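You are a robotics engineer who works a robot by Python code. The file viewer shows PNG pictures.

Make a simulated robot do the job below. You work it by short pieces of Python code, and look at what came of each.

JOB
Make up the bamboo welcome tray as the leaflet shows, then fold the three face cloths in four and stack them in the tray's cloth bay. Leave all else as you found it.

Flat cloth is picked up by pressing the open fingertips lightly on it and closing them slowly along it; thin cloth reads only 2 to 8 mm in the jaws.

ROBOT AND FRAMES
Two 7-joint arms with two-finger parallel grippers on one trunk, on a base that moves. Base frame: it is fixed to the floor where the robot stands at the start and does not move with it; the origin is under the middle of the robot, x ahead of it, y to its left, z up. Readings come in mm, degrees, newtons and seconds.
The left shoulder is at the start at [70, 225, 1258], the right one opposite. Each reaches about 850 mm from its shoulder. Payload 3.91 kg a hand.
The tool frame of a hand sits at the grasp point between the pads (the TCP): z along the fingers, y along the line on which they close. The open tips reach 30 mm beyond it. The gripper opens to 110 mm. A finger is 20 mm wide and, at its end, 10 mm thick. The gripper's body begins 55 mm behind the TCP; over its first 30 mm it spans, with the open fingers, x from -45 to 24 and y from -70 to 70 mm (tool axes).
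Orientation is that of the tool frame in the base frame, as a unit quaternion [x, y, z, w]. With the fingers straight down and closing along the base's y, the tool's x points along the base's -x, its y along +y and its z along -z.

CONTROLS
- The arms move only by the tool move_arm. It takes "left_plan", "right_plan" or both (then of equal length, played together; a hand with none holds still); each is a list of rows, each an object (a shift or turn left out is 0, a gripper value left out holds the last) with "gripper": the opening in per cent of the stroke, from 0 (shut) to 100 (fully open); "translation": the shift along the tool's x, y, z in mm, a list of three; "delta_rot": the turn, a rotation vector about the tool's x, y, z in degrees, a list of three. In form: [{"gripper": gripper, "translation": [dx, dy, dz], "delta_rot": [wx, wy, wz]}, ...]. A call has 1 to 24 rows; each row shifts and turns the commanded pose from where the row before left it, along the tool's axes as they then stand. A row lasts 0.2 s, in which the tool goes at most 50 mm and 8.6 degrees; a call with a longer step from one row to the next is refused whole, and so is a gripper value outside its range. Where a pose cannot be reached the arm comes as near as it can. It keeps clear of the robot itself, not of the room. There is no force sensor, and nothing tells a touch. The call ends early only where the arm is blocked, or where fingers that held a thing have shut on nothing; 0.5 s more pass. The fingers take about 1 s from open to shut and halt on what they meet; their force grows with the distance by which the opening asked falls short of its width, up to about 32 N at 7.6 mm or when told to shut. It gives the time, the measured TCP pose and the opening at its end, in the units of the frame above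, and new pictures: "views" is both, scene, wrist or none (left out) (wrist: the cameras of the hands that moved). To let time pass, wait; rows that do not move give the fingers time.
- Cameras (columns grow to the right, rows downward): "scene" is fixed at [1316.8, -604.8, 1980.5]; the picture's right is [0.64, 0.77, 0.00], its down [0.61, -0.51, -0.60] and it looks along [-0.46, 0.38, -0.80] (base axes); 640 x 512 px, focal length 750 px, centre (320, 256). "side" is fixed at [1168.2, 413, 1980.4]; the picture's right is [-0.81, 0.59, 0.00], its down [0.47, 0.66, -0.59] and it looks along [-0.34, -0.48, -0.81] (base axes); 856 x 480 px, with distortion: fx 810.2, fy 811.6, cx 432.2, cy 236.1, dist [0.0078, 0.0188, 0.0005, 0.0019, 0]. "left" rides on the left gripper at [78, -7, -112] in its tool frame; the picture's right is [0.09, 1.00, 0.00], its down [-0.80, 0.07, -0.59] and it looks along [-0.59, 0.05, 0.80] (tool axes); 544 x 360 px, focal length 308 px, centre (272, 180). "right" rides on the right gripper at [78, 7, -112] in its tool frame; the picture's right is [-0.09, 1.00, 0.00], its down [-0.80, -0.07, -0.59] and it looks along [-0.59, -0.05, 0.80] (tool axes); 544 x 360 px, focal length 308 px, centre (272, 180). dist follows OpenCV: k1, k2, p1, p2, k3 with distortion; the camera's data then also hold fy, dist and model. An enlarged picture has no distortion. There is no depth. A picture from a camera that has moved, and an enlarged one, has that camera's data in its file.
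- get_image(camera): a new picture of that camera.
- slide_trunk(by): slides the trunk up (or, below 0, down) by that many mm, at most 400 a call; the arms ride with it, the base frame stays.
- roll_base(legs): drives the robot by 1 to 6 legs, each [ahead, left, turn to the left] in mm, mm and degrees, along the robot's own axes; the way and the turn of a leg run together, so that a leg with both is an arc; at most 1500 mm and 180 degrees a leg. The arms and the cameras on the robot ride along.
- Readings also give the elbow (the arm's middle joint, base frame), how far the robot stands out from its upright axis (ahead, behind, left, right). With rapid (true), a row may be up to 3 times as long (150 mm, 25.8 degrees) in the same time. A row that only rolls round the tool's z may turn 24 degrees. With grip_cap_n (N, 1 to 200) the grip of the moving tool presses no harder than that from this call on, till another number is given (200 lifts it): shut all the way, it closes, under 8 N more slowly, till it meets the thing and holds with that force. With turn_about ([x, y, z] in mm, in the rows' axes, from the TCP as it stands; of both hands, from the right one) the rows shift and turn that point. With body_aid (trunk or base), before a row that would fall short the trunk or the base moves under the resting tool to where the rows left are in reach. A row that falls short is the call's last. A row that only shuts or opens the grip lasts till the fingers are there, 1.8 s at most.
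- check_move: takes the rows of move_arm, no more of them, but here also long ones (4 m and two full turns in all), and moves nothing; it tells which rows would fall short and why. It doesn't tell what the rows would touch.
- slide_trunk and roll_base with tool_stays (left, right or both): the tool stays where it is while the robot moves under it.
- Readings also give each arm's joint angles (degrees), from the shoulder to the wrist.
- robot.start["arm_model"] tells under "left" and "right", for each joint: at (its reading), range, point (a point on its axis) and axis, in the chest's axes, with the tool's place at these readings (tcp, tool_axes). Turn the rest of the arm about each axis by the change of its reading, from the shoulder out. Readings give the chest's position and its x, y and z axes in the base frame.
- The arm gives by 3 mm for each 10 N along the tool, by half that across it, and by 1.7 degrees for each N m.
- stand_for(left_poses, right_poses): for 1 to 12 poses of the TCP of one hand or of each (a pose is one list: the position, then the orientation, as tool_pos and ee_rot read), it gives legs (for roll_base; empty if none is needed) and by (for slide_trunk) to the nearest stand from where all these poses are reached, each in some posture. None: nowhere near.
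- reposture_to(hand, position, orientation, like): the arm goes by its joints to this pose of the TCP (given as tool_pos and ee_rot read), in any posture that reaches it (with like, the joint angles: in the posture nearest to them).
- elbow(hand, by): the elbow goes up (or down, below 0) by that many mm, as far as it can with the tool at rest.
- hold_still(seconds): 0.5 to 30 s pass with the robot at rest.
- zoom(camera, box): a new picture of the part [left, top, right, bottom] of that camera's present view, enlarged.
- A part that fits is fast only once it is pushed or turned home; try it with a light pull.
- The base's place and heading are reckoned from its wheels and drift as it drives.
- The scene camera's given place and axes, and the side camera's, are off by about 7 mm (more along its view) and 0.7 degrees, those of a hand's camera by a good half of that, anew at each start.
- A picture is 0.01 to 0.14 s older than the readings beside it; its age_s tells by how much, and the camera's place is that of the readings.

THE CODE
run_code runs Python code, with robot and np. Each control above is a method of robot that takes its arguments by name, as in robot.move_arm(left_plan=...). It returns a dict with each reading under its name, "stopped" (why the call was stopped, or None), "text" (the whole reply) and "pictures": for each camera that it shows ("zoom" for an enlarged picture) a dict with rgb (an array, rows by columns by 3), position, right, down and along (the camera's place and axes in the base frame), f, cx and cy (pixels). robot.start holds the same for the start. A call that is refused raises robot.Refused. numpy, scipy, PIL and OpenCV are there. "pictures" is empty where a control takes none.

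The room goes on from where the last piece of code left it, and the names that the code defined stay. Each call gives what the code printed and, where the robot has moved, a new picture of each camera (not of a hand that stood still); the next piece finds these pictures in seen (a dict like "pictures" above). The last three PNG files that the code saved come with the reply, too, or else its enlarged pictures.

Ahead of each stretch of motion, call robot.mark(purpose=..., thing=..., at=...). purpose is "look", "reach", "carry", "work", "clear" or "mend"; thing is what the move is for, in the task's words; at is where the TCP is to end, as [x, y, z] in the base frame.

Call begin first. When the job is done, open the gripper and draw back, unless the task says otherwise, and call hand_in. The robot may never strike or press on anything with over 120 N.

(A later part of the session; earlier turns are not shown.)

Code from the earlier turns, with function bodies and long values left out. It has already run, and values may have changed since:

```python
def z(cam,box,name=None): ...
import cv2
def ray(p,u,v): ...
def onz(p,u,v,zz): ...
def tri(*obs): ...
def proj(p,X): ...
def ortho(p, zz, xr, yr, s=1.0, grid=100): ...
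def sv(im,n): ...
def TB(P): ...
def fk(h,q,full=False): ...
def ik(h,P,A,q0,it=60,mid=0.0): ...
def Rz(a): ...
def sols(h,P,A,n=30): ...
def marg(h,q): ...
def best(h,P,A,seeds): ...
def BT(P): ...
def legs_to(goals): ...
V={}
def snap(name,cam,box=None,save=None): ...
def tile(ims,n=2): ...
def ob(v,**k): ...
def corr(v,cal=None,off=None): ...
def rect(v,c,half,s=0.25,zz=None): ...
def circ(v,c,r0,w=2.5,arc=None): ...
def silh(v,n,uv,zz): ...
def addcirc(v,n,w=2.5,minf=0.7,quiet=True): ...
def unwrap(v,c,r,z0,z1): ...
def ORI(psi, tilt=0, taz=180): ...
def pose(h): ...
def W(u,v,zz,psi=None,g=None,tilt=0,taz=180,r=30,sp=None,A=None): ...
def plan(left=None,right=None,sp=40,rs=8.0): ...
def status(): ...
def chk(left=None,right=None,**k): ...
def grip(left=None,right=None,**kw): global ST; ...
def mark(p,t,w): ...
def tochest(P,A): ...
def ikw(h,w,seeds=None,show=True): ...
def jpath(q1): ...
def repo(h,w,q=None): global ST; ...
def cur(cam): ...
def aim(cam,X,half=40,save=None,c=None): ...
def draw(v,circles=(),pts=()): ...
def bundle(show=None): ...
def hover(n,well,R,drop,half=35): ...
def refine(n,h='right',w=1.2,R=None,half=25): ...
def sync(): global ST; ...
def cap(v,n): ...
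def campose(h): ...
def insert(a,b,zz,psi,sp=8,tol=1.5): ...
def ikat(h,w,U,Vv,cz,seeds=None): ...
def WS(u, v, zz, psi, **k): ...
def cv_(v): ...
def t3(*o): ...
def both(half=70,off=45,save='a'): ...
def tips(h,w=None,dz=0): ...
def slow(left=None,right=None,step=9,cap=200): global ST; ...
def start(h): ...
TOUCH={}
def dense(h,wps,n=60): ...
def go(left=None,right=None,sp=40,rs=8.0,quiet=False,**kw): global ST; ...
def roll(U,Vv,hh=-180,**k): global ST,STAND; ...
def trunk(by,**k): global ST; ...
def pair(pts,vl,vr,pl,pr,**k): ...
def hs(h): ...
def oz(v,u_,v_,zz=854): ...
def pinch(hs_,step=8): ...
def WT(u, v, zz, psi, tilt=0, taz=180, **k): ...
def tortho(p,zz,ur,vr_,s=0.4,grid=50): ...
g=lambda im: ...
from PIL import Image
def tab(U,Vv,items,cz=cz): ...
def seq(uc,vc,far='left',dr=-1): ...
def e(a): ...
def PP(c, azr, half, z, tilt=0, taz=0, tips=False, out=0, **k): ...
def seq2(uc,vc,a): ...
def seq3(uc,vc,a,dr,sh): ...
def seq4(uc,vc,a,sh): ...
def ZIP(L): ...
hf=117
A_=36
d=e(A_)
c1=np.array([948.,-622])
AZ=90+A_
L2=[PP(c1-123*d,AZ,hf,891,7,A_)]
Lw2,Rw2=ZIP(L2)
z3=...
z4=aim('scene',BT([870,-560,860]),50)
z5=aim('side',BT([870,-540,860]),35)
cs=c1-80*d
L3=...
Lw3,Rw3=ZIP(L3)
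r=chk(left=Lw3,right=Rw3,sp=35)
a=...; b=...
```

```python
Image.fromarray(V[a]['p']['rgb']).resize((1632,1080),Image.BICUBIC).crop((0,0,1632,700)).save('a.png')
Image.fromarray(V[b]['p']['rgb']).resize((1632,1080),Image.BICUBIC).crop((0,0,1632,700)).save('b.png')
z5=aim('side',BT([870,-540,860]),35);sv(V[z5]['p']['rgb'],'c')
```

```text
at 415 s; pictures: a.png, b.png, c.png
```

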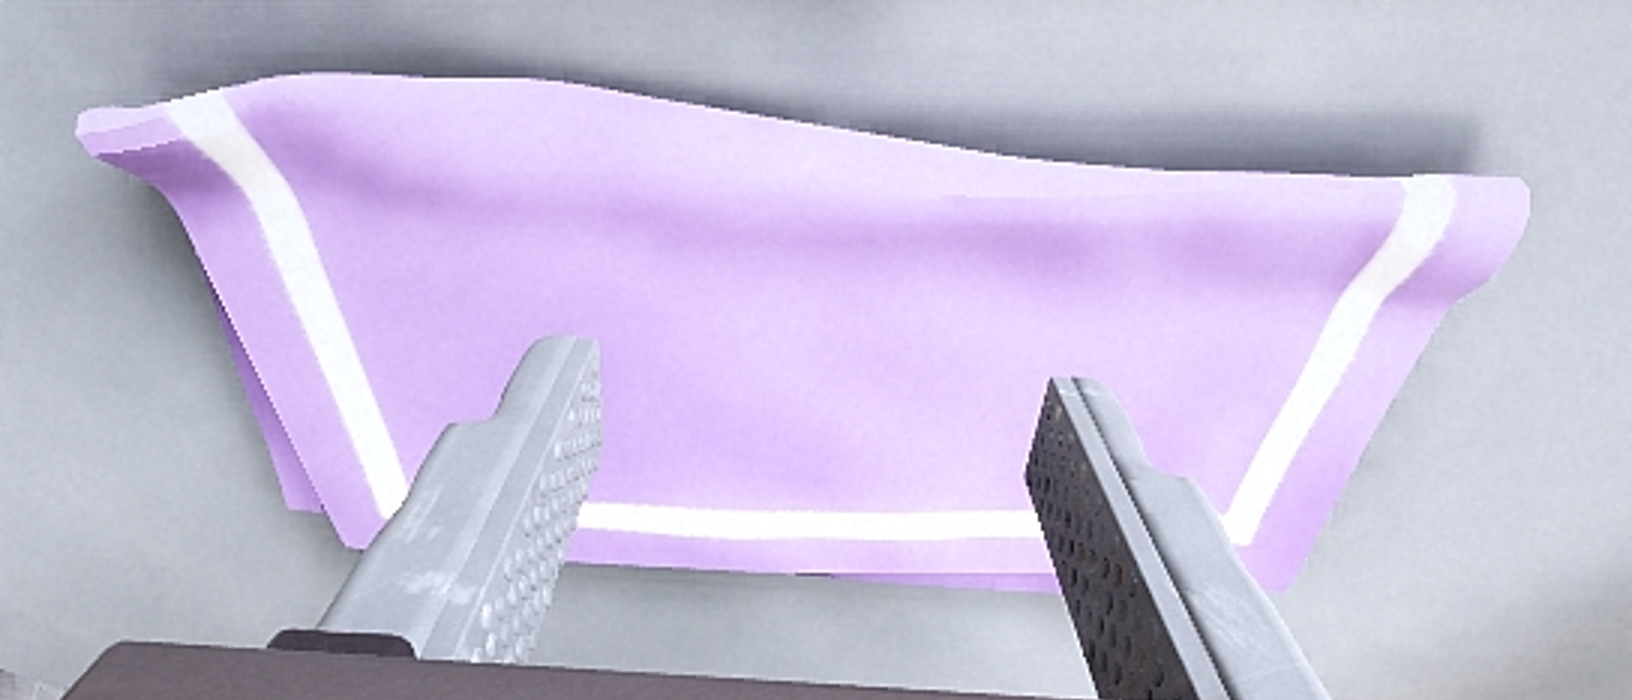

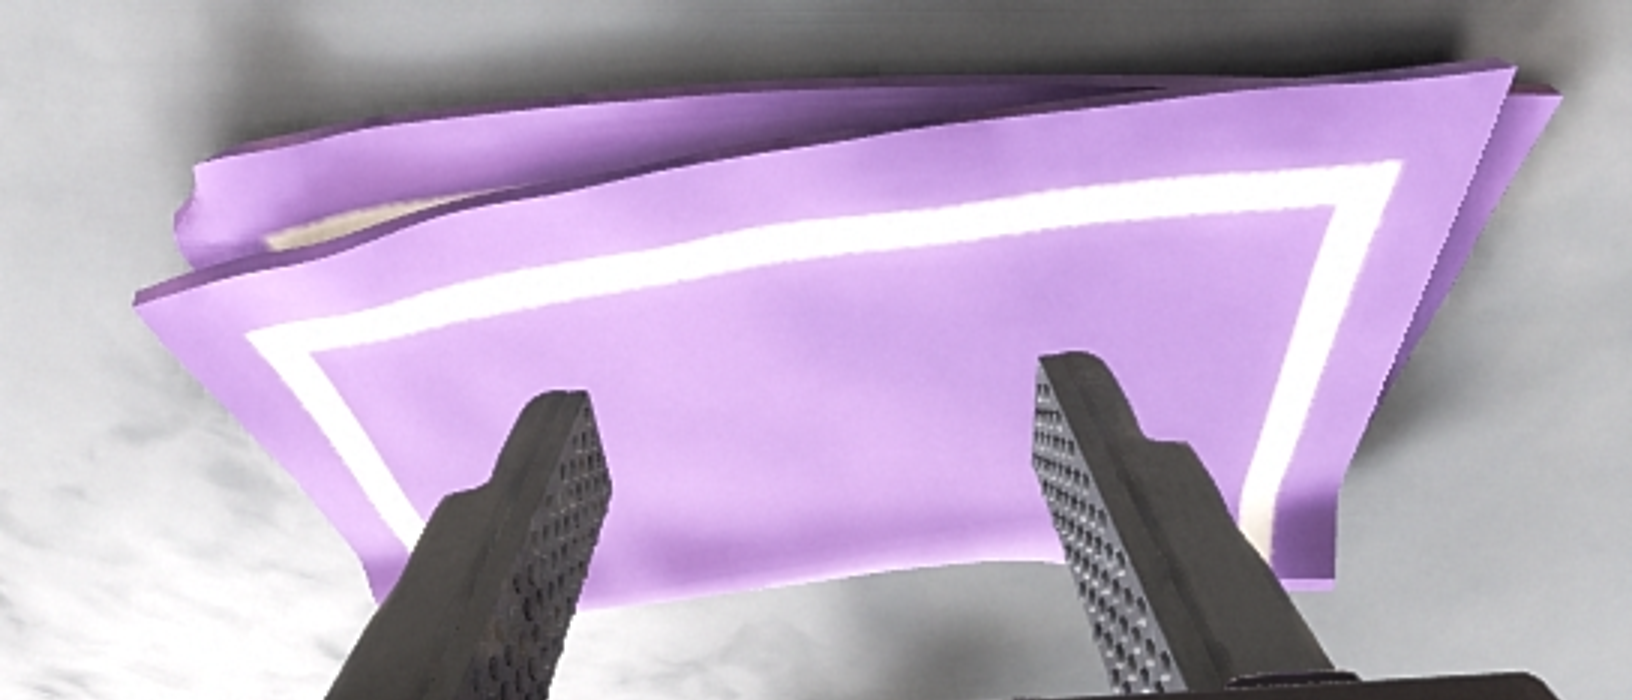

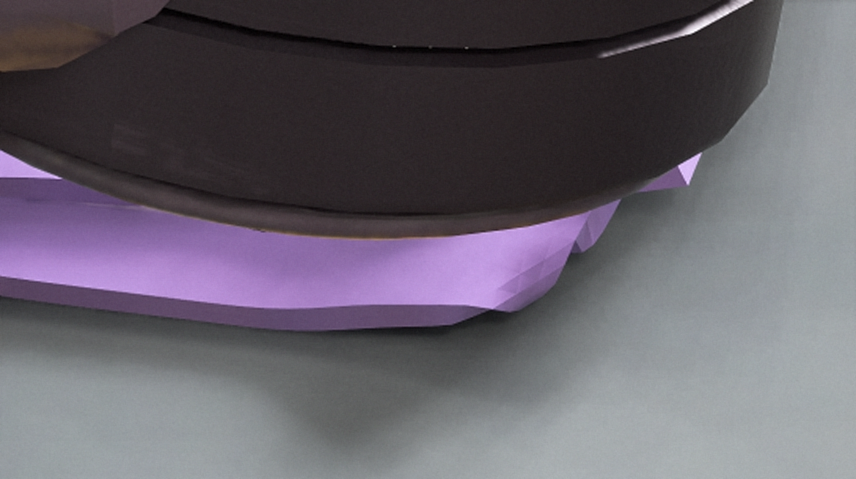

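```python
def SF(X): 
    X=np.array(X[0] if isinstance(X,tuple) else X);q=X[:2]-cs;return np.round([q@d,q@e(A_+90),X[2]],1)
k=3
print('TL',SF(t3((a,346/k,545/k),(b,1513/k,68/k))),t3((a,346/k,545/k),(b,1513/k,68/k)))
print('TR',SF(t3((a,1287/k,591/k),(b,134/k,304/k))),t3((a,1287/k,591/k),(b,134/k,304/k)))
print('BL',SF(t3((a,287/k,508/k),(b,1561/k,96/k))))
print('TRs',SF(t3((a,1250/k,544/k),(b,246/k,334/k))))
print('BRs',SF(oz(b,264/k,238/k,857)))
print('crL',SF(t3((a,90/k,152/k),(b,1335/k,580/k))),t3((a,90/k,152/k),(b,1335/k,580/k)))
for zz in (860,870,880):
    print(zz,[SF(oz(a,x/k,y/k,zz)) for x,y in ((300,73),(550,80),(800,122),(1050,163),(1300,175),(1525,180))])
    print(zz,[SF(oz(b,x/k,y/k,zz)) for x,y in ((590,608),(800,582),(1000,561))])
print([SF(oz(b,x/k,y/k,860)) for x,y in ((600,175),(800,146),(1000,118))],[SF(oz(b,x/k,y/k,854)) for x,y in ((600,105),(800,90),(1000,85))])
```

```text
TL [  68.7 -130.2  859.8] (array([1015.4, -734. ,  859.8]), np.float64(1.0))
TR [ 49.2 143.2 868.6] (array([ 839. , -524.3,  868.6]), np.float64(0.8))
BL [  60.  -146.1  854.5]
TRs [ 36.5 128.2 863.2]
BRs [ 55.5 115.5 857. ]
crL [ -58.3 -132.6  877.6] (array([ 914. , -810.5,  877.6]), np.float64(0.9))
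860 [array([-68.2, -98.6, 860. ]), array([-71.3, -52.7, 860. ]), array([-67.9,  -6.1, 860. ]), array([-64.5,  43.4, 860. ]), array([-66.8,  93.2, 860. ]), array([-70. , 137.7, 860. ])]
860 [array([-71.5,  79.4, 860. ]), array([-65.8,  13.9, 860. ]), array([-62.4, -45.5, 860. ])]
870 [array([-72.7, -93.5, 870. ]), array([-75.6, -50.2, 870. ]), array([-72.4,  -6.2, 870. ]), array([-69.2,  40.5, 870. ]), array([-71.4,  87.5, 870. ]), array([-74.4, 129.5, 870. ])]
870 [array([-59.2,  74.6, 870. ]), array([-53.8,  12.8, 870. ]), array([-50.5, -43.3, 870. ])]
880 [array([-77.2, -88.4, 880. ]), array([-79.9, -47.6, 880. ]), array([-76.9,  -6.3, 880. ]), array([-73.9,  37.6, 880. ]), array([-75.9,  81.7, 880. ]), array([-78.8, 121.2, 880. ])]
880 [array([-46.8,  69.8, 880. ]), array([-41.7,  11.7, 880. ]), array([-38.6, -41. , 880. ])]
[array([ 63.9,  41. , 860. ]), array([ 66.1,   1.1, 860. ]), array([ 67.9, -37.3, 860. ])] [array([ 74.8,  39. , 854. ]), array([ 74.1,   0.3, 854. ]), array([ 71.6, -37.9, 854. ])]
at 415 s; pictures: none, as the robot has not moved
```

```python
cp=cs+1*d+4*e(A_+90);h2=43;OUT=11
L=[PP(cp,A_,h2,880,tips=True,out=OUT,g=72,r=10),PP(cp,A_,h2,856.7,tips=True,out=OUT,g=72,sp=10)]
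Lw,Rw=ZIP(L)
L2=[PP(cp,A_,h2,960,tips=True,out=OUT),PP((cp+[900,-600])/2,63,h2,1010,tips=True,out=OUT),PP([905,-600],90,h2,1045,tips=True,out=OUT)]
Lw2,Rw2=ZIP(L2)
r=chk(left=Lw+Lw2,right=Rw+Rw2,sp=25)
if 'every row' in r['text']:
    mark('reach','purple face cloth',Lw[-1])
    go(left=Lw,right=Rw,sp=25)
    TOUCH['left']=TOUCH['right']=True
    pinch(['left','right'])
```

```text
15 rows: every row is in reach
left 5 rows, err [ 0.7 -0.6  1.6] w 70.6
right 5 rows, err [0.2 0.2 1.8] w 70.4
left width 16.2 [ 842.3 -693.8  887.7] None
right width 15.7 [ 921.  -637.1  888.1] None
left width 9.1 None
right width 8.8 None
at 426 s; pictures: scene, right, left, side
```

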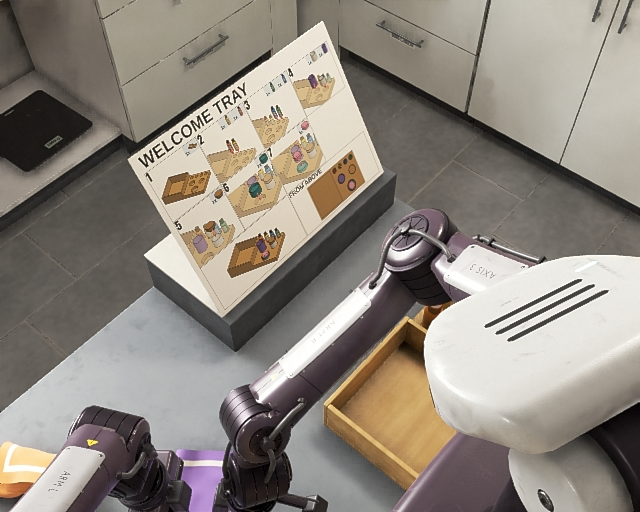

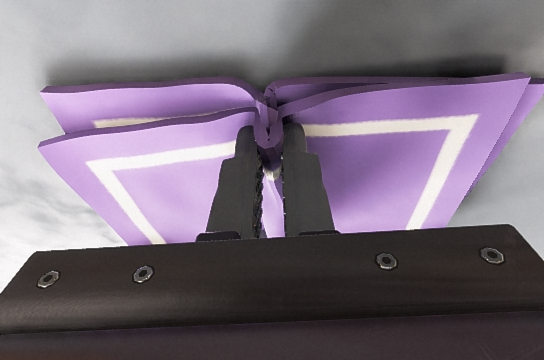

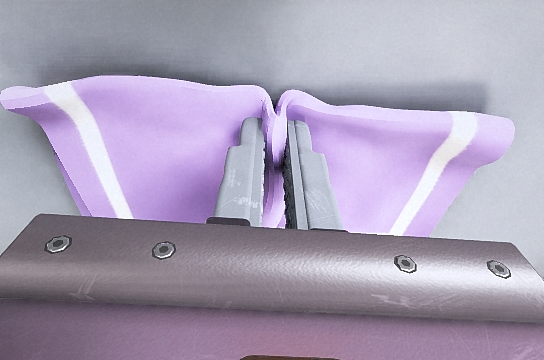

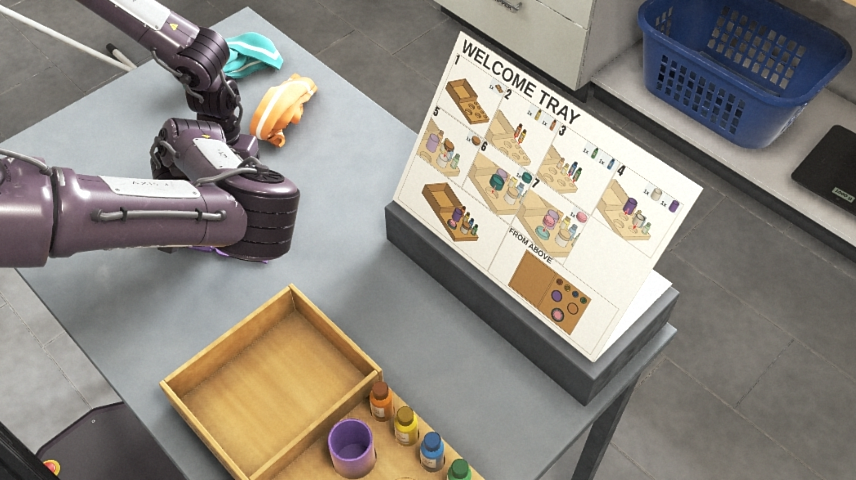

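```python
for U in (1320,1345,1365):
    print(U,[ [None if x is None else x[1] for x in (ikat('left',p[0],U,-345,1413),ikat('right',p[1],U,-345,1413))] for p in (PP([945,-330],90,h2,1045,tips=True,out=OUT),PP([945,-330],90,h2,965,tips=True,out=OUT),PP([1070,-330],90,h2,872,14,180,tips=True,out=OUT),PP([1080,-330],90,h2,980,5,180,tips=True,out=OUT))])
L2=[PP(cp,A_,h2,965,tips=True,out=OUT),PP((cp+[905,-630])/2,63,h2,1015,tips=True,out=OUT),PP([905,-630],90,h2,1048,tips=True,out=OUT)]
Lw2,Rw2=ZIP(L2)
r=chk(left=Lw2,right=Rw2,sp=20,rs=5)
if 'every row' in r['text']:
    mark('carry','purple face cloth',BT([1070,-330,900]))
    go(left=Lw2,right=Rw2,sp=20,rs=5);TOUCH['left']=TOUCH['right']=False
    status()
```

```text
1320 [[21, 20], [23, 23], [30, 27], [15, 12]]
1345 [[21, 20], [23, 24], [32, 29], [18, 15]]
1365 [[21, 20], [23, 24], [34, 31], [20, 17]]
18 rows: every row is in reach
left 18 rows, err [ 0.7  0.2 -0.1] w 8.5
right 18 rows, err [ 1.2 -0.1 -0.1] w 8.6
left [ 905.7 -678.5 1077.3] psi 270.3 tilt 11.0 w 8.5 [  91.   29. -106.  112.  -64.   -4.   81.] elb [  962. -1001.  1413.]
right [ 906.2 -581.4 1077.3] psi 90.1 tilt 11.1 w 8.6 [ 81.  37. -95. 114. -72.  -8.  75.] elb [ 982. -256. 1374.]
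t 430.5 stopped None
at 430 s; pictures: scene, right, left, side
```

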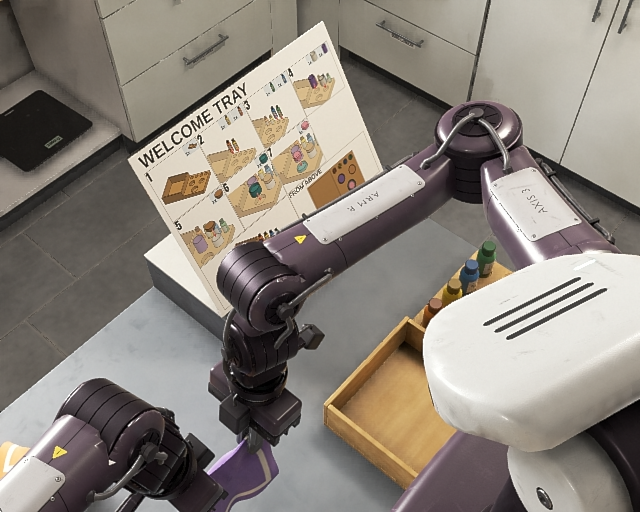

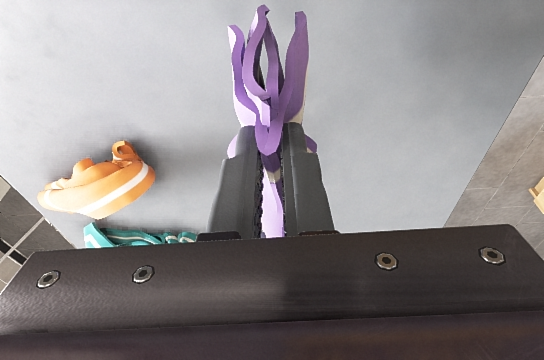

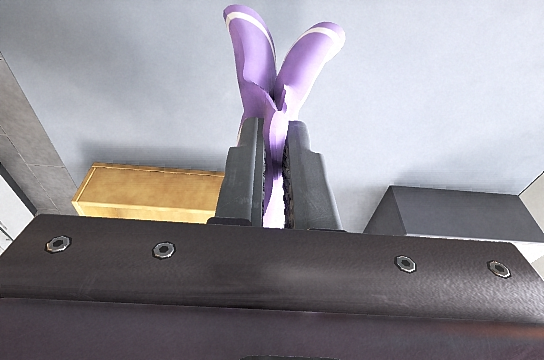

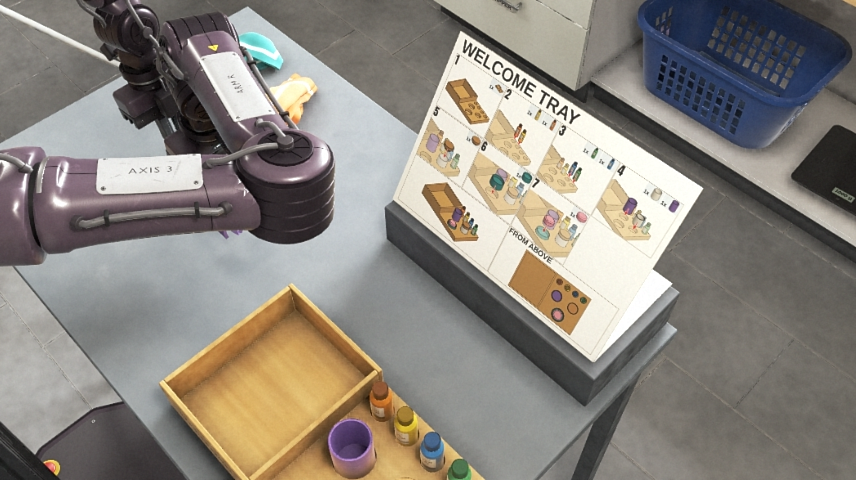

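```python
mark('carry','purple face cloth',BT([950,-330,1077]))
roll(1345,-345)
status()
a=hs('left');b=hs('right');s1=hs('scene');s2=hs('side')
bay=[BT([903,-435,921]),BT([914,-427,921]),BT([1140,-427,921]),BT([914,-233,921]),BT([1140,-233,921]),BT([914,-427,860]),BT([1140,-233,860])]
sv(tile([draw(a,pts=bay),draw(b,pts=bay)],1),'a')
```

```text
base [1347.6 -341.8] -171.1 None
left [ 949.9 -380.2 1076.2] psi 270.1 tilt 11.2 w 8.5 [  91.   30. -106.  112.  -64.   -4.   81.] elb [1006. -700. 1412.]
right [ 950.4 -282.3 1077.1] psi 89.7 tilt 10.9 w 8.6 [ 81.  37. -95. 113. -72.  -8.  75.] elb [1028.   45. 1374.]
t 432.9 stopped None
at 433 s; pictures: scene, right, left, side, a.png
```

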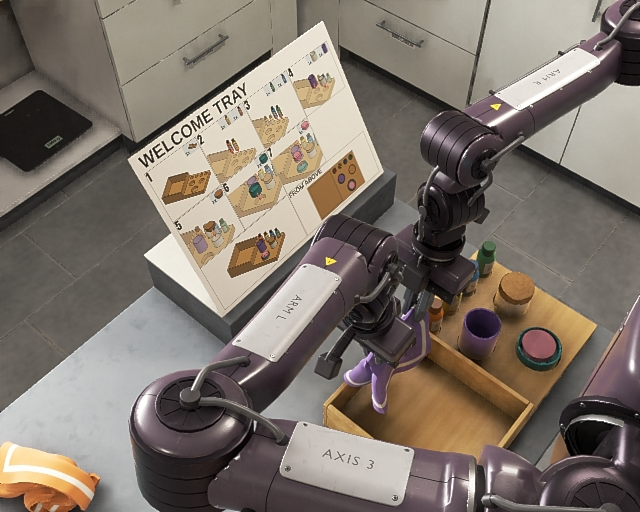

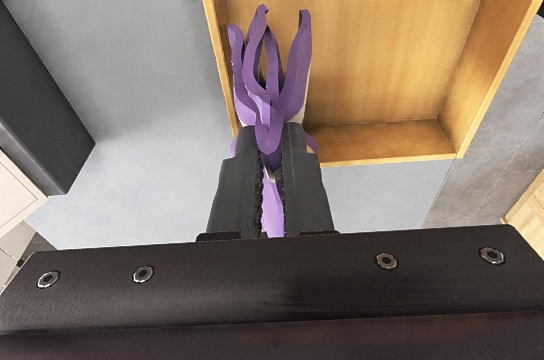

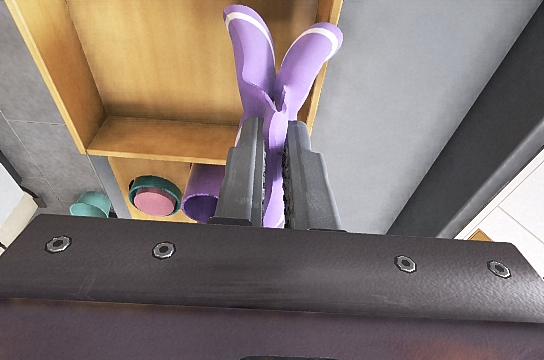

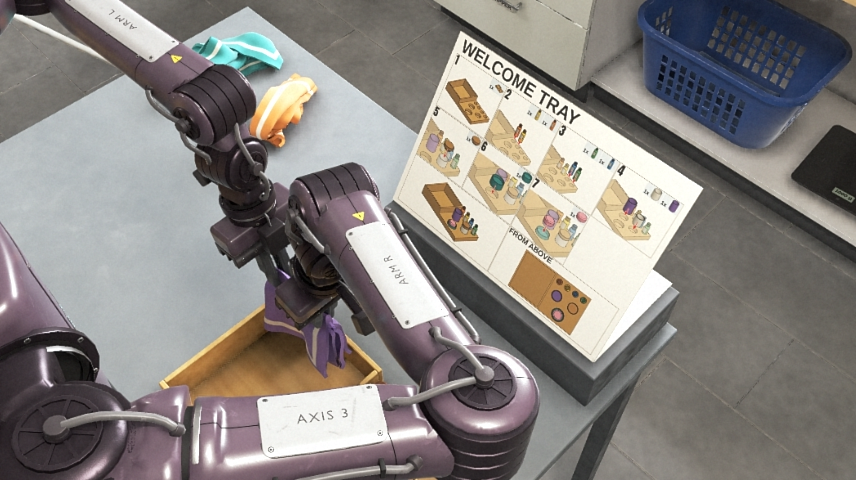

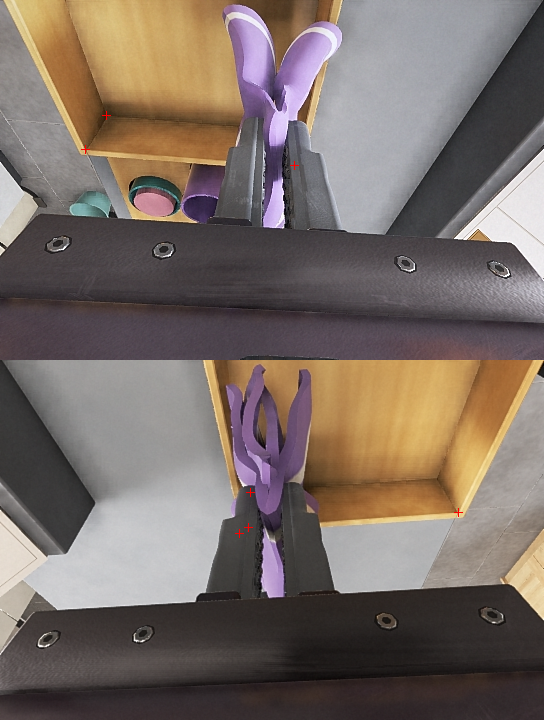

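```python
zs=aim('scene',BT([950,-370,980]),70);zd=aim('side',BT([950,-300,980]),70);a=hs('left');b=hs('right')
sv(V[zs]['p']['rgb'],'a');sv(V[zd]['p']['rgb'],'b');sv(tile([cv2.resize(V[a]['p']['rgb'][:150,190:360],None,fx=4,fy=4),cv2.resize(V[b]['p']['rgb'][:150,190:360],None,fx=4,fy=4)]),'c')
```

```text
at 434 s; pictures: a.png, b.png, c.png
```

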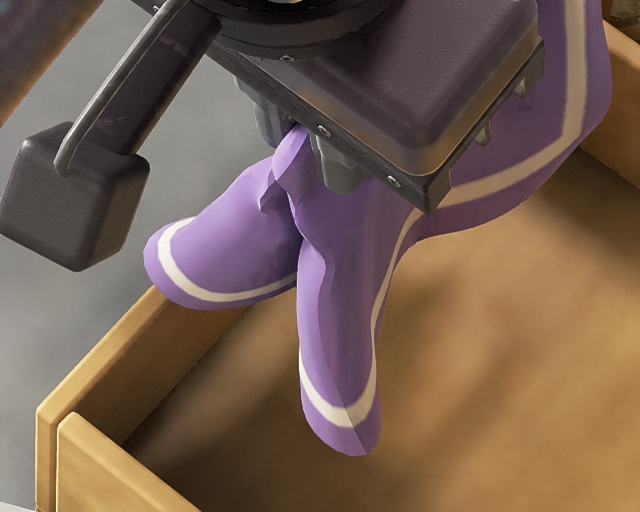

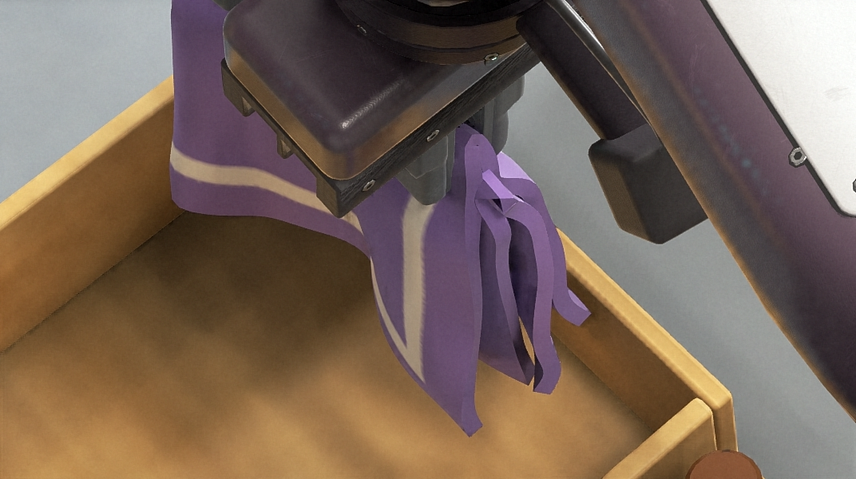

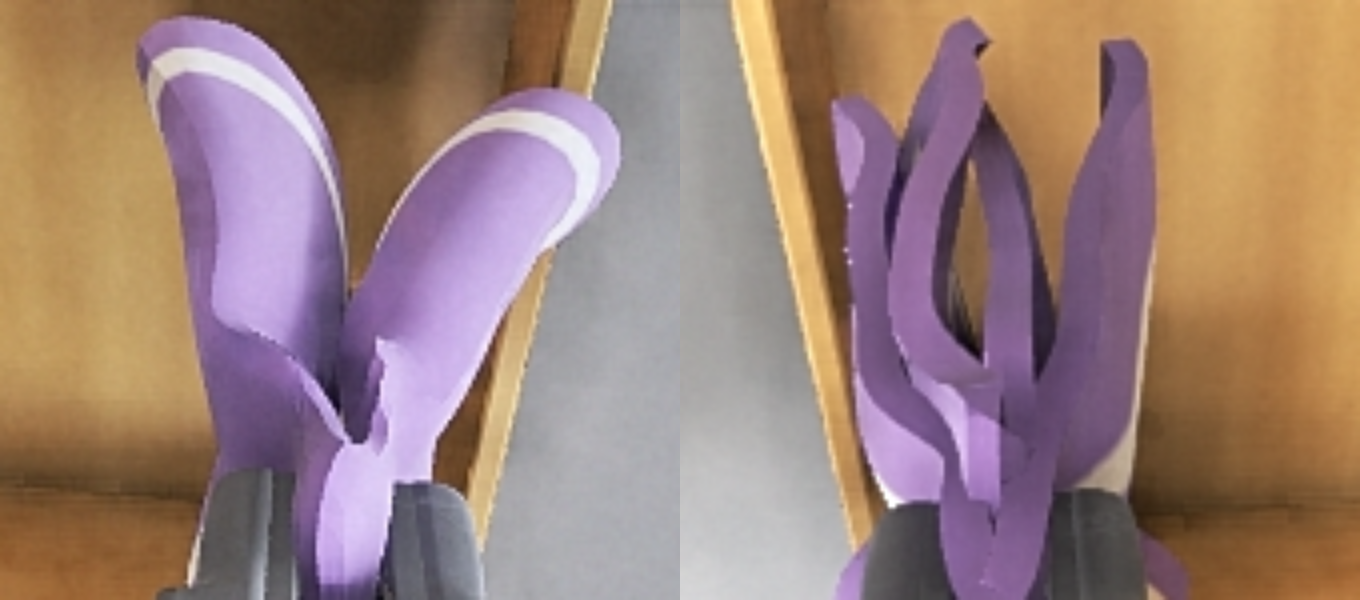

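```python
print('+u leg',t3((a,190+160/4,22/4),(zs,358,455)))
print('-u leg',t3((a,190+612/4,115/4),(zs,145,255)))
for n,(x,y),(x2,y2) in (('TL',(1118,40),(476,432)),('B',(975,22),(544,393)),('TR',(847,98),(585,320))):
    print(n,t3((b,190+(x-680)/4,y/4),(zd,x2,y2)))
```

```text
+u leg (array([ 982.9, -391.9,  936.5]), np.float64(0.4))
-u leg (array([ 914. , -402.1,  983.6]), np.float64(0.2))
TL (array([ 972.5, -259.4,  947.4]), np.float64(1.0))
B (array([ 949.5, -255.5,  945.5]), np.float64(0.7))
TR (array([ 927.6, -261.9,  953.8]), np.float64(1.1))
at 434 s; pictures: none, as the robot has not moved
```

```python
def BP(u,z_,t,**k): return PP([u,-331],90,h2,z_,t,180,tips=True,out=OUT,**k)
L=[BP(962,1020,2,r=15),BP(955,966,5,r=8),BP(1008,952,8)]
Lw,Rw=ZIP(L)
L2=[BP(1045,915,11),BP(1072,880,14),BP(1078,873,14)]
Lw2,Rw2=ZIP(L2)
r=chk(left=Lw+Lw2,right=Rw+Rw2,sp=16)
if 'every row' in r['text']:
    mark('carry','purple face cloth',Lw2[-1])
    go(left=Lw,right=Rw,sp=16)
    a=hs('left');b=hs('right')
    sv(tile([cv2.resize(V[a]['p']['rgb'][:240,140:460],None,fx=2.4,fy=2.4),cv2.resize(V[b]['p']['rgb'][:240,100:420],None,fx=2.4,fy=2.4)]),'c')
```

```text
17 rows: every row is in reach
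left 10 rows, err [-0.1  1.4  0.6] w 8.3
right 10 rows, err [0.3 0.9 0. ] w 8.6
at 437 s; pictures: scene, right, left, side, c.png
```

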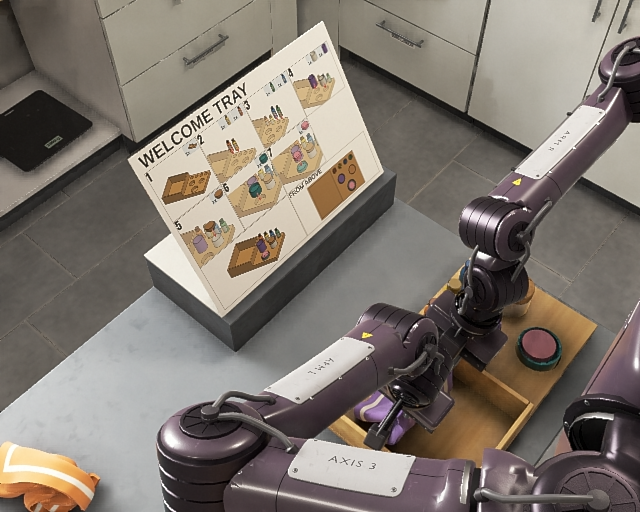

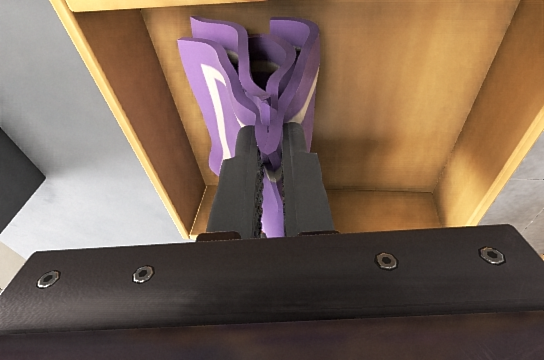

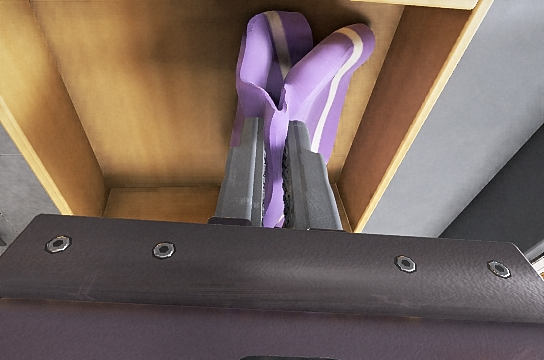

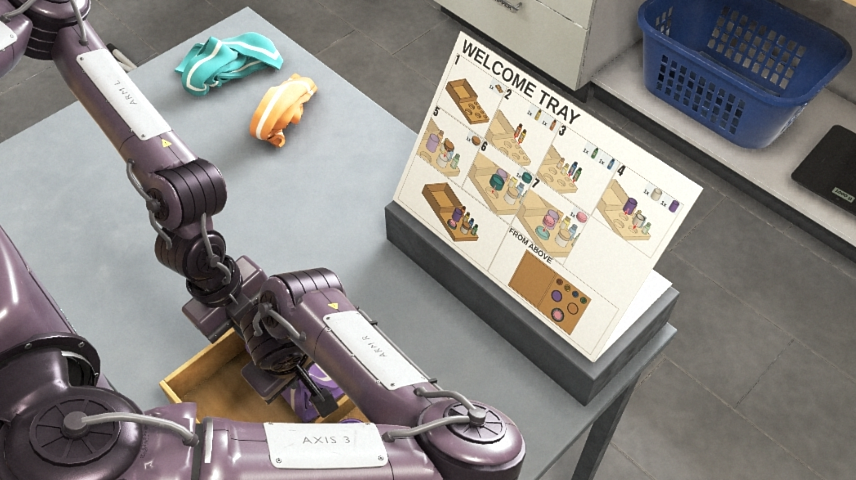

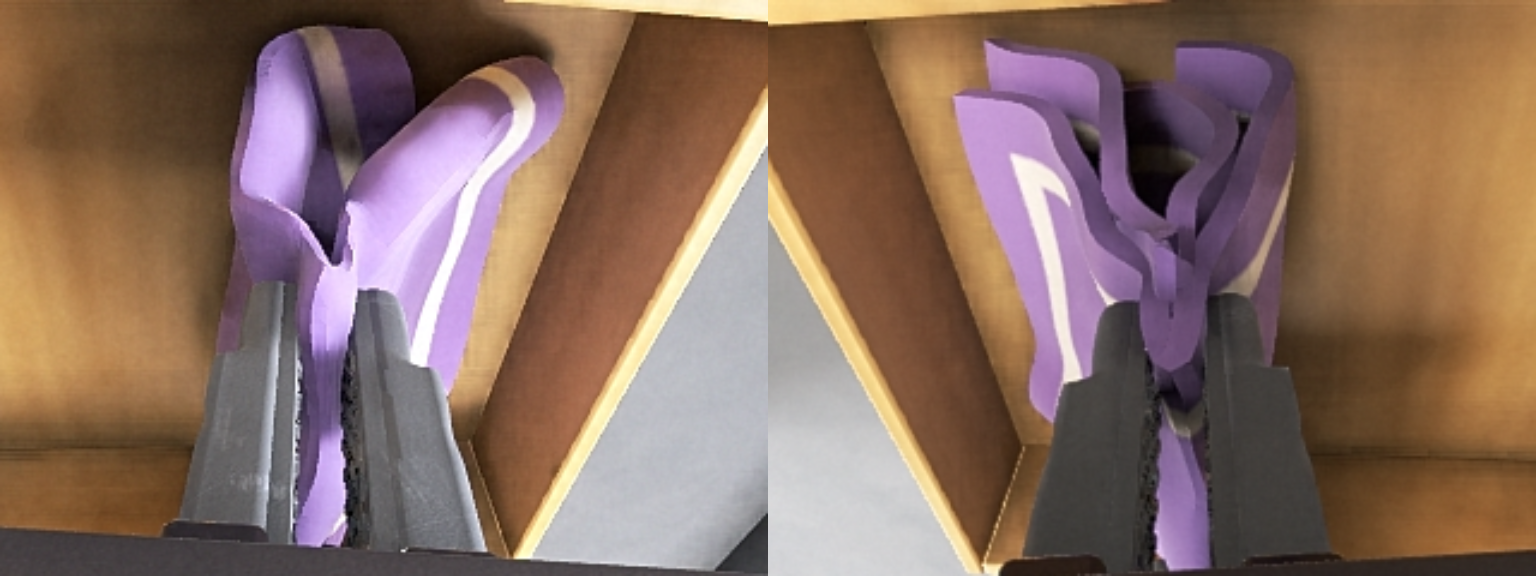

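```python
L2=[BP(1050,932,11),BP(1076,895,13),BP(1082,876,13)]
Lw2,Rw2=ZIP(L2)
mark('carry','purple face cloth',Lw2[-1])
go(left=Lw2,right=Rw2,sp=14)
a=hs('left');b=hs('right')
sv(tile([cv2.resize(V[a]['p']['rgb'][:240,200:544],None,fx=2.2,fy=2.2),cv2.resize(V[b]['p']['rgb'][:240,0:344],None,fx=2.2,fy=2.2)]),'c')
```

```text
left 10 rows, err [ 0.5 -0.   0.8] w 8.3
right 10 rows, err [0.7 0.4 0.3] w 8.5
at 440 s; pictures: scene, right, left, side, c.png
```

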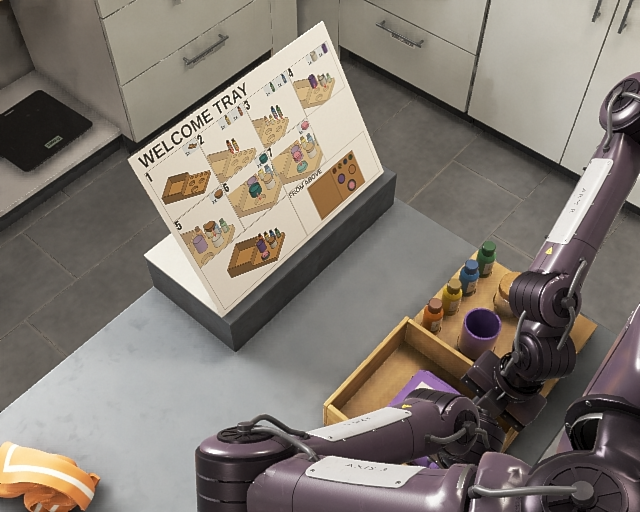

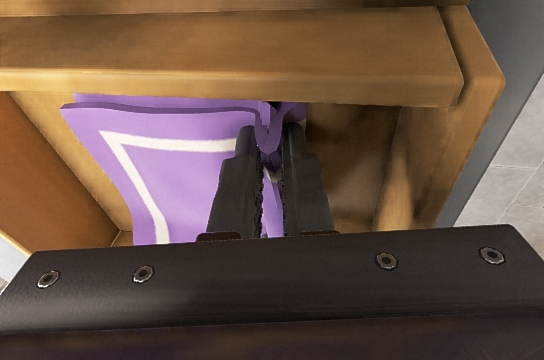

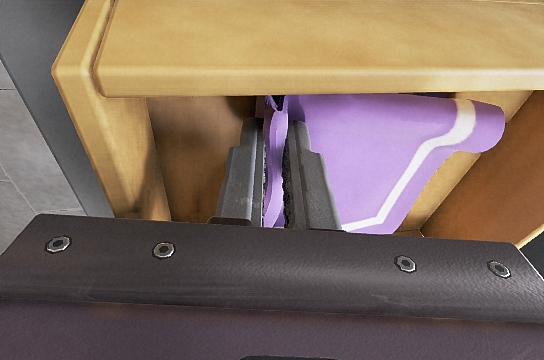

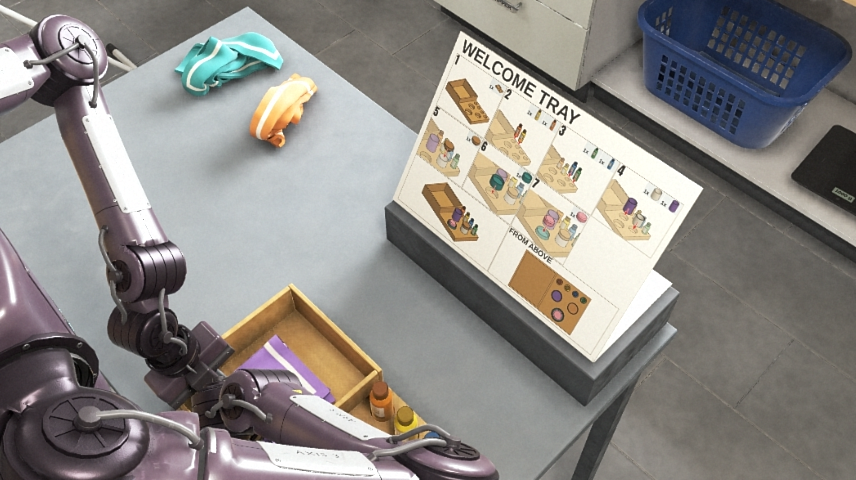

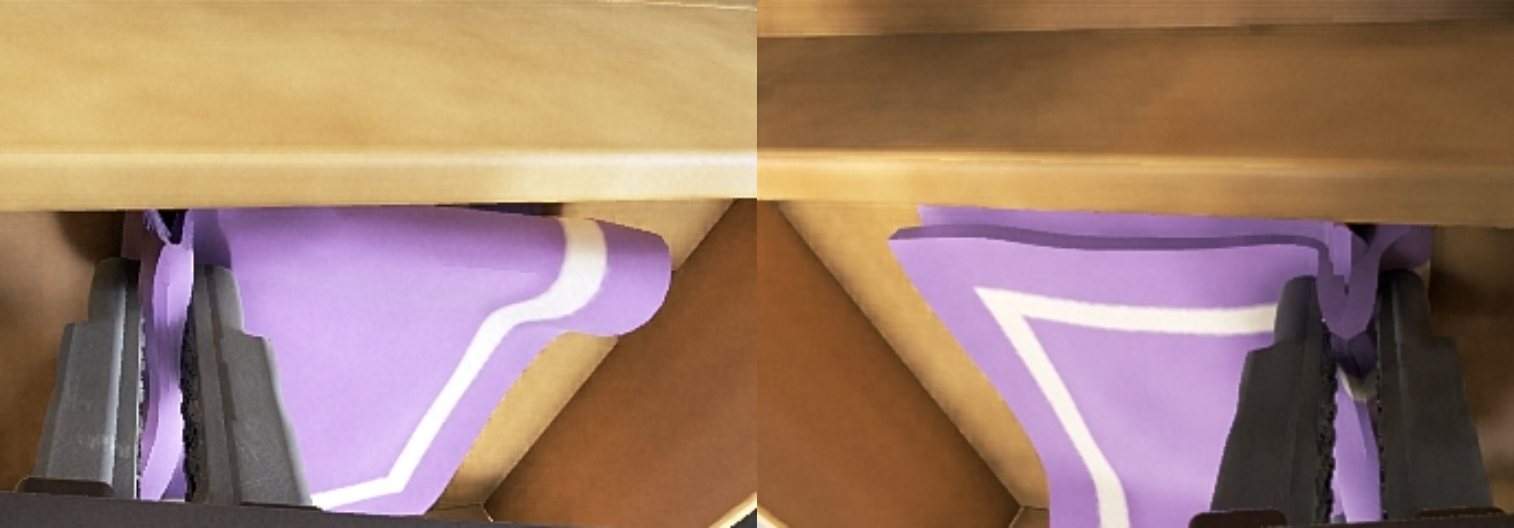

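```python
L=[BP(1087,879,12,g=26,sp=2,r=3),BP(1100,890,5,g=26,sp=7,r=5),BP(1101,935,3,g=26,sp=18,r=15),PP([1040,-340],90,75,1020,tips=True,out=8,g=60)]
Lw,Rw=ZIP(L)
r=chk(left=Lw,right=Rw,sp=35)
if 'every row' in r['text']:
    mark('clear','purple face cloth',Lw[-1])
    go(left=Lw,right=Rw,sp=35)
    a=hs('left');b=hs('right')
    sv(tile([cv2.resize(V[a]['p']['rgb'][:240],None,fx=2.2,fy=2.2),cv2.resize(V[b]['p']['rgb'][:240],None,fx=2.2,fy=2.2)],1),'c')
```

```text
12 rows: every row is in reach
left 12 rows, err [-0.3  0.9 -0.5] w 59.7
right 12 rows, err [-0.4  0.1 -0.2] w 60.2
at 443 s; pictures: scene, right, left, side, c.png
```

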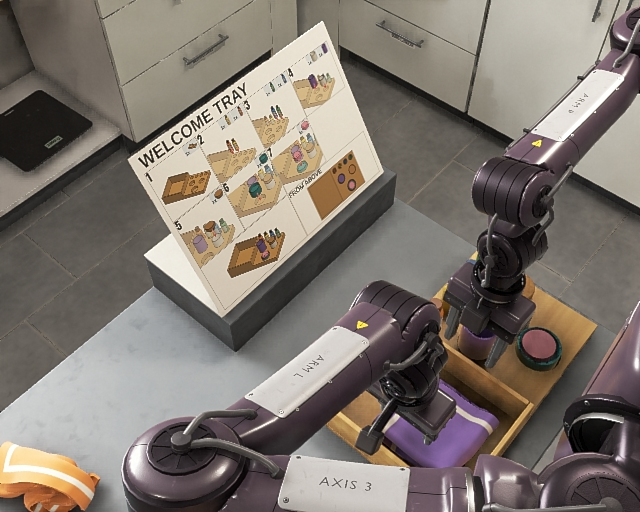

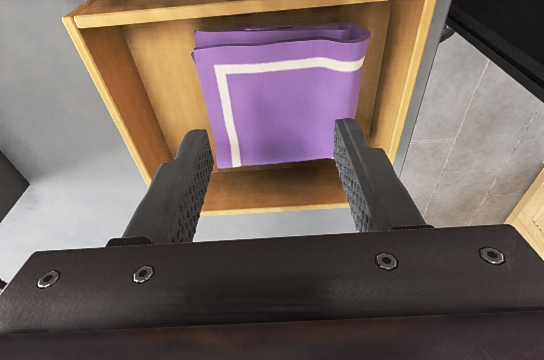

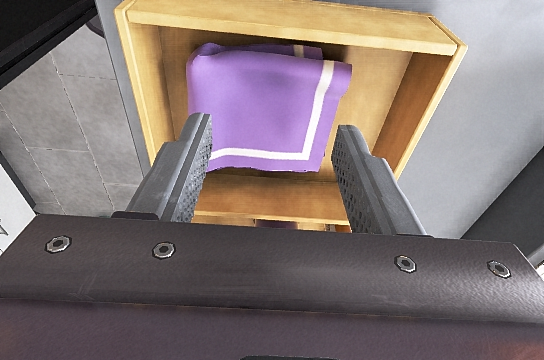

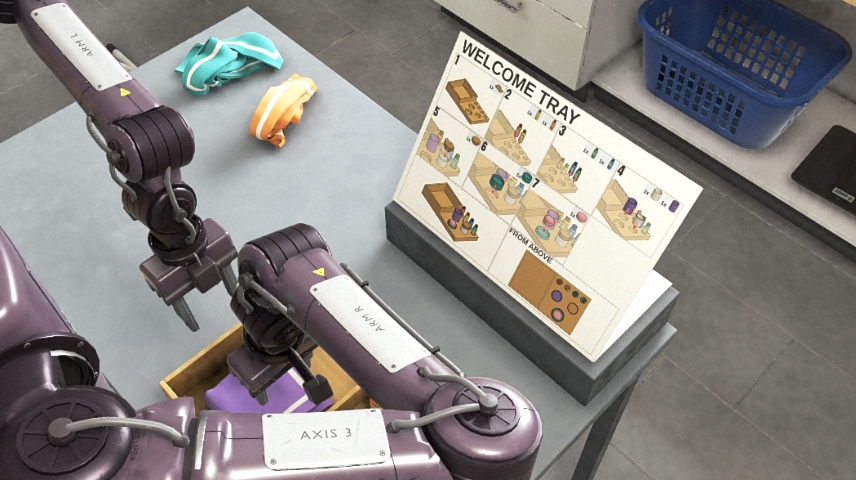

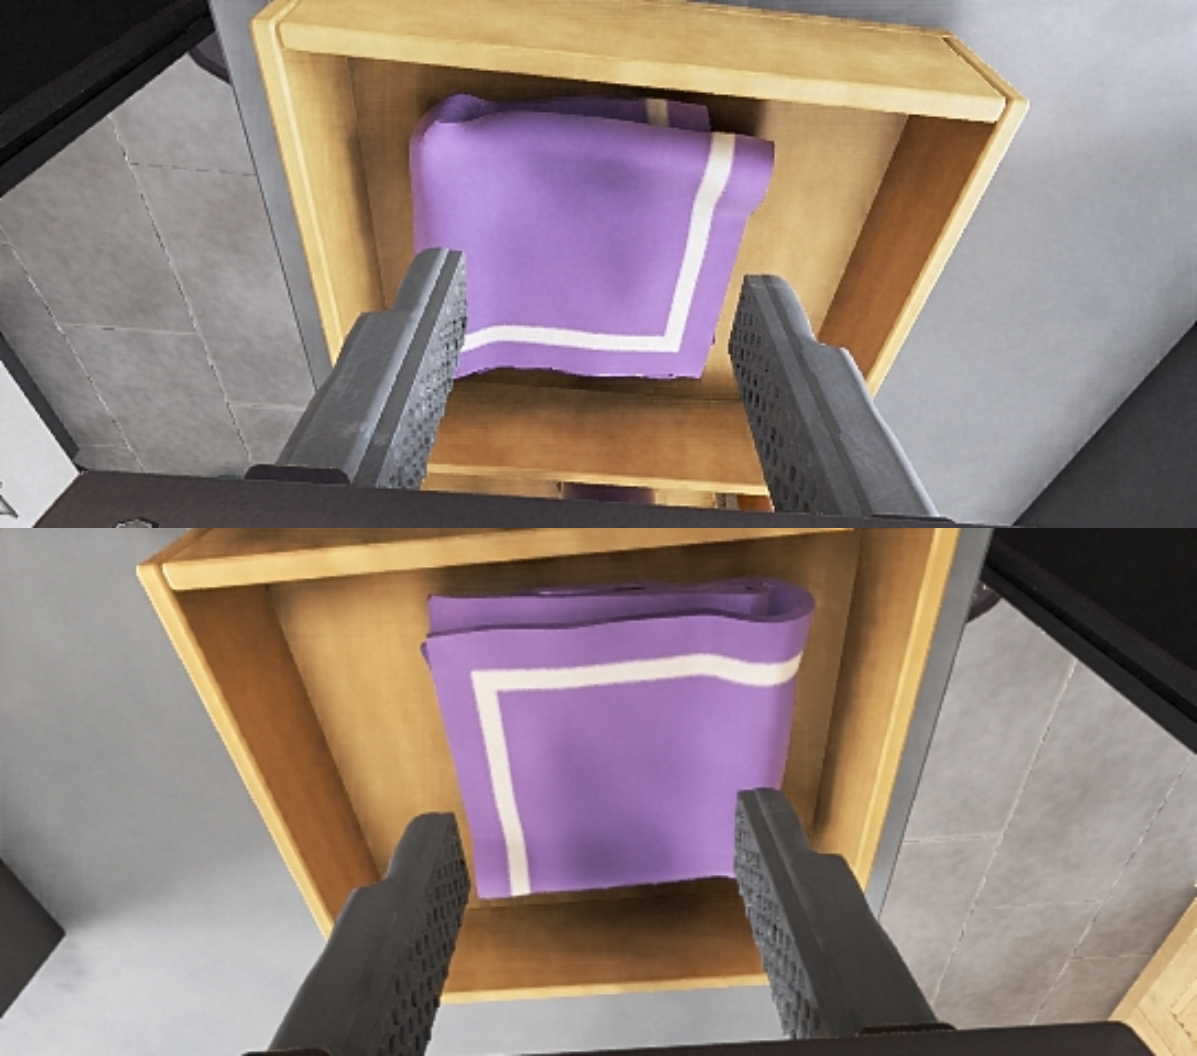

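```python
snap('z1','right',[170,10,390,110]);snap('z2','left',[170,25,370,125]);zs=aim('scene',BT([1045,-330,875]),90)
sv(tile([cv2.resize(V['z1']['p']['rgb'],None,fx=2,fy=2),cv2.resize(V['z2']['p']['rgb'],None,fx=2,fy=2)],1),'a');sv(V[zs]['p']['rgb'],'b')
k=2.2
print('TR',t3((a,700/k,377/k),(b,427/k,(637-528)/k)))
print('TRs',t3((a,678/k,351/k),(b,471/k,(673-528)/k)))
print('fold',t3((a,772/k,143/k),(b,478/k,(897-528)/k)))
sv(tile([tortho(cv_(v),878,(900,1160),(-450,-210),0.5) for v in (a,b)],2),'c')
```

```text
TR (array([ 975.1, -268.3,  880.3]), np.float64(1.0))
TRs (array([ 989. , -284. ,  879.3]), np.float64(0.5))
fold (array([ 970.4, -396.6,  884.1]), np.float64(1.1))
at 443 s; pictures: a.png, b.png, c.png
```

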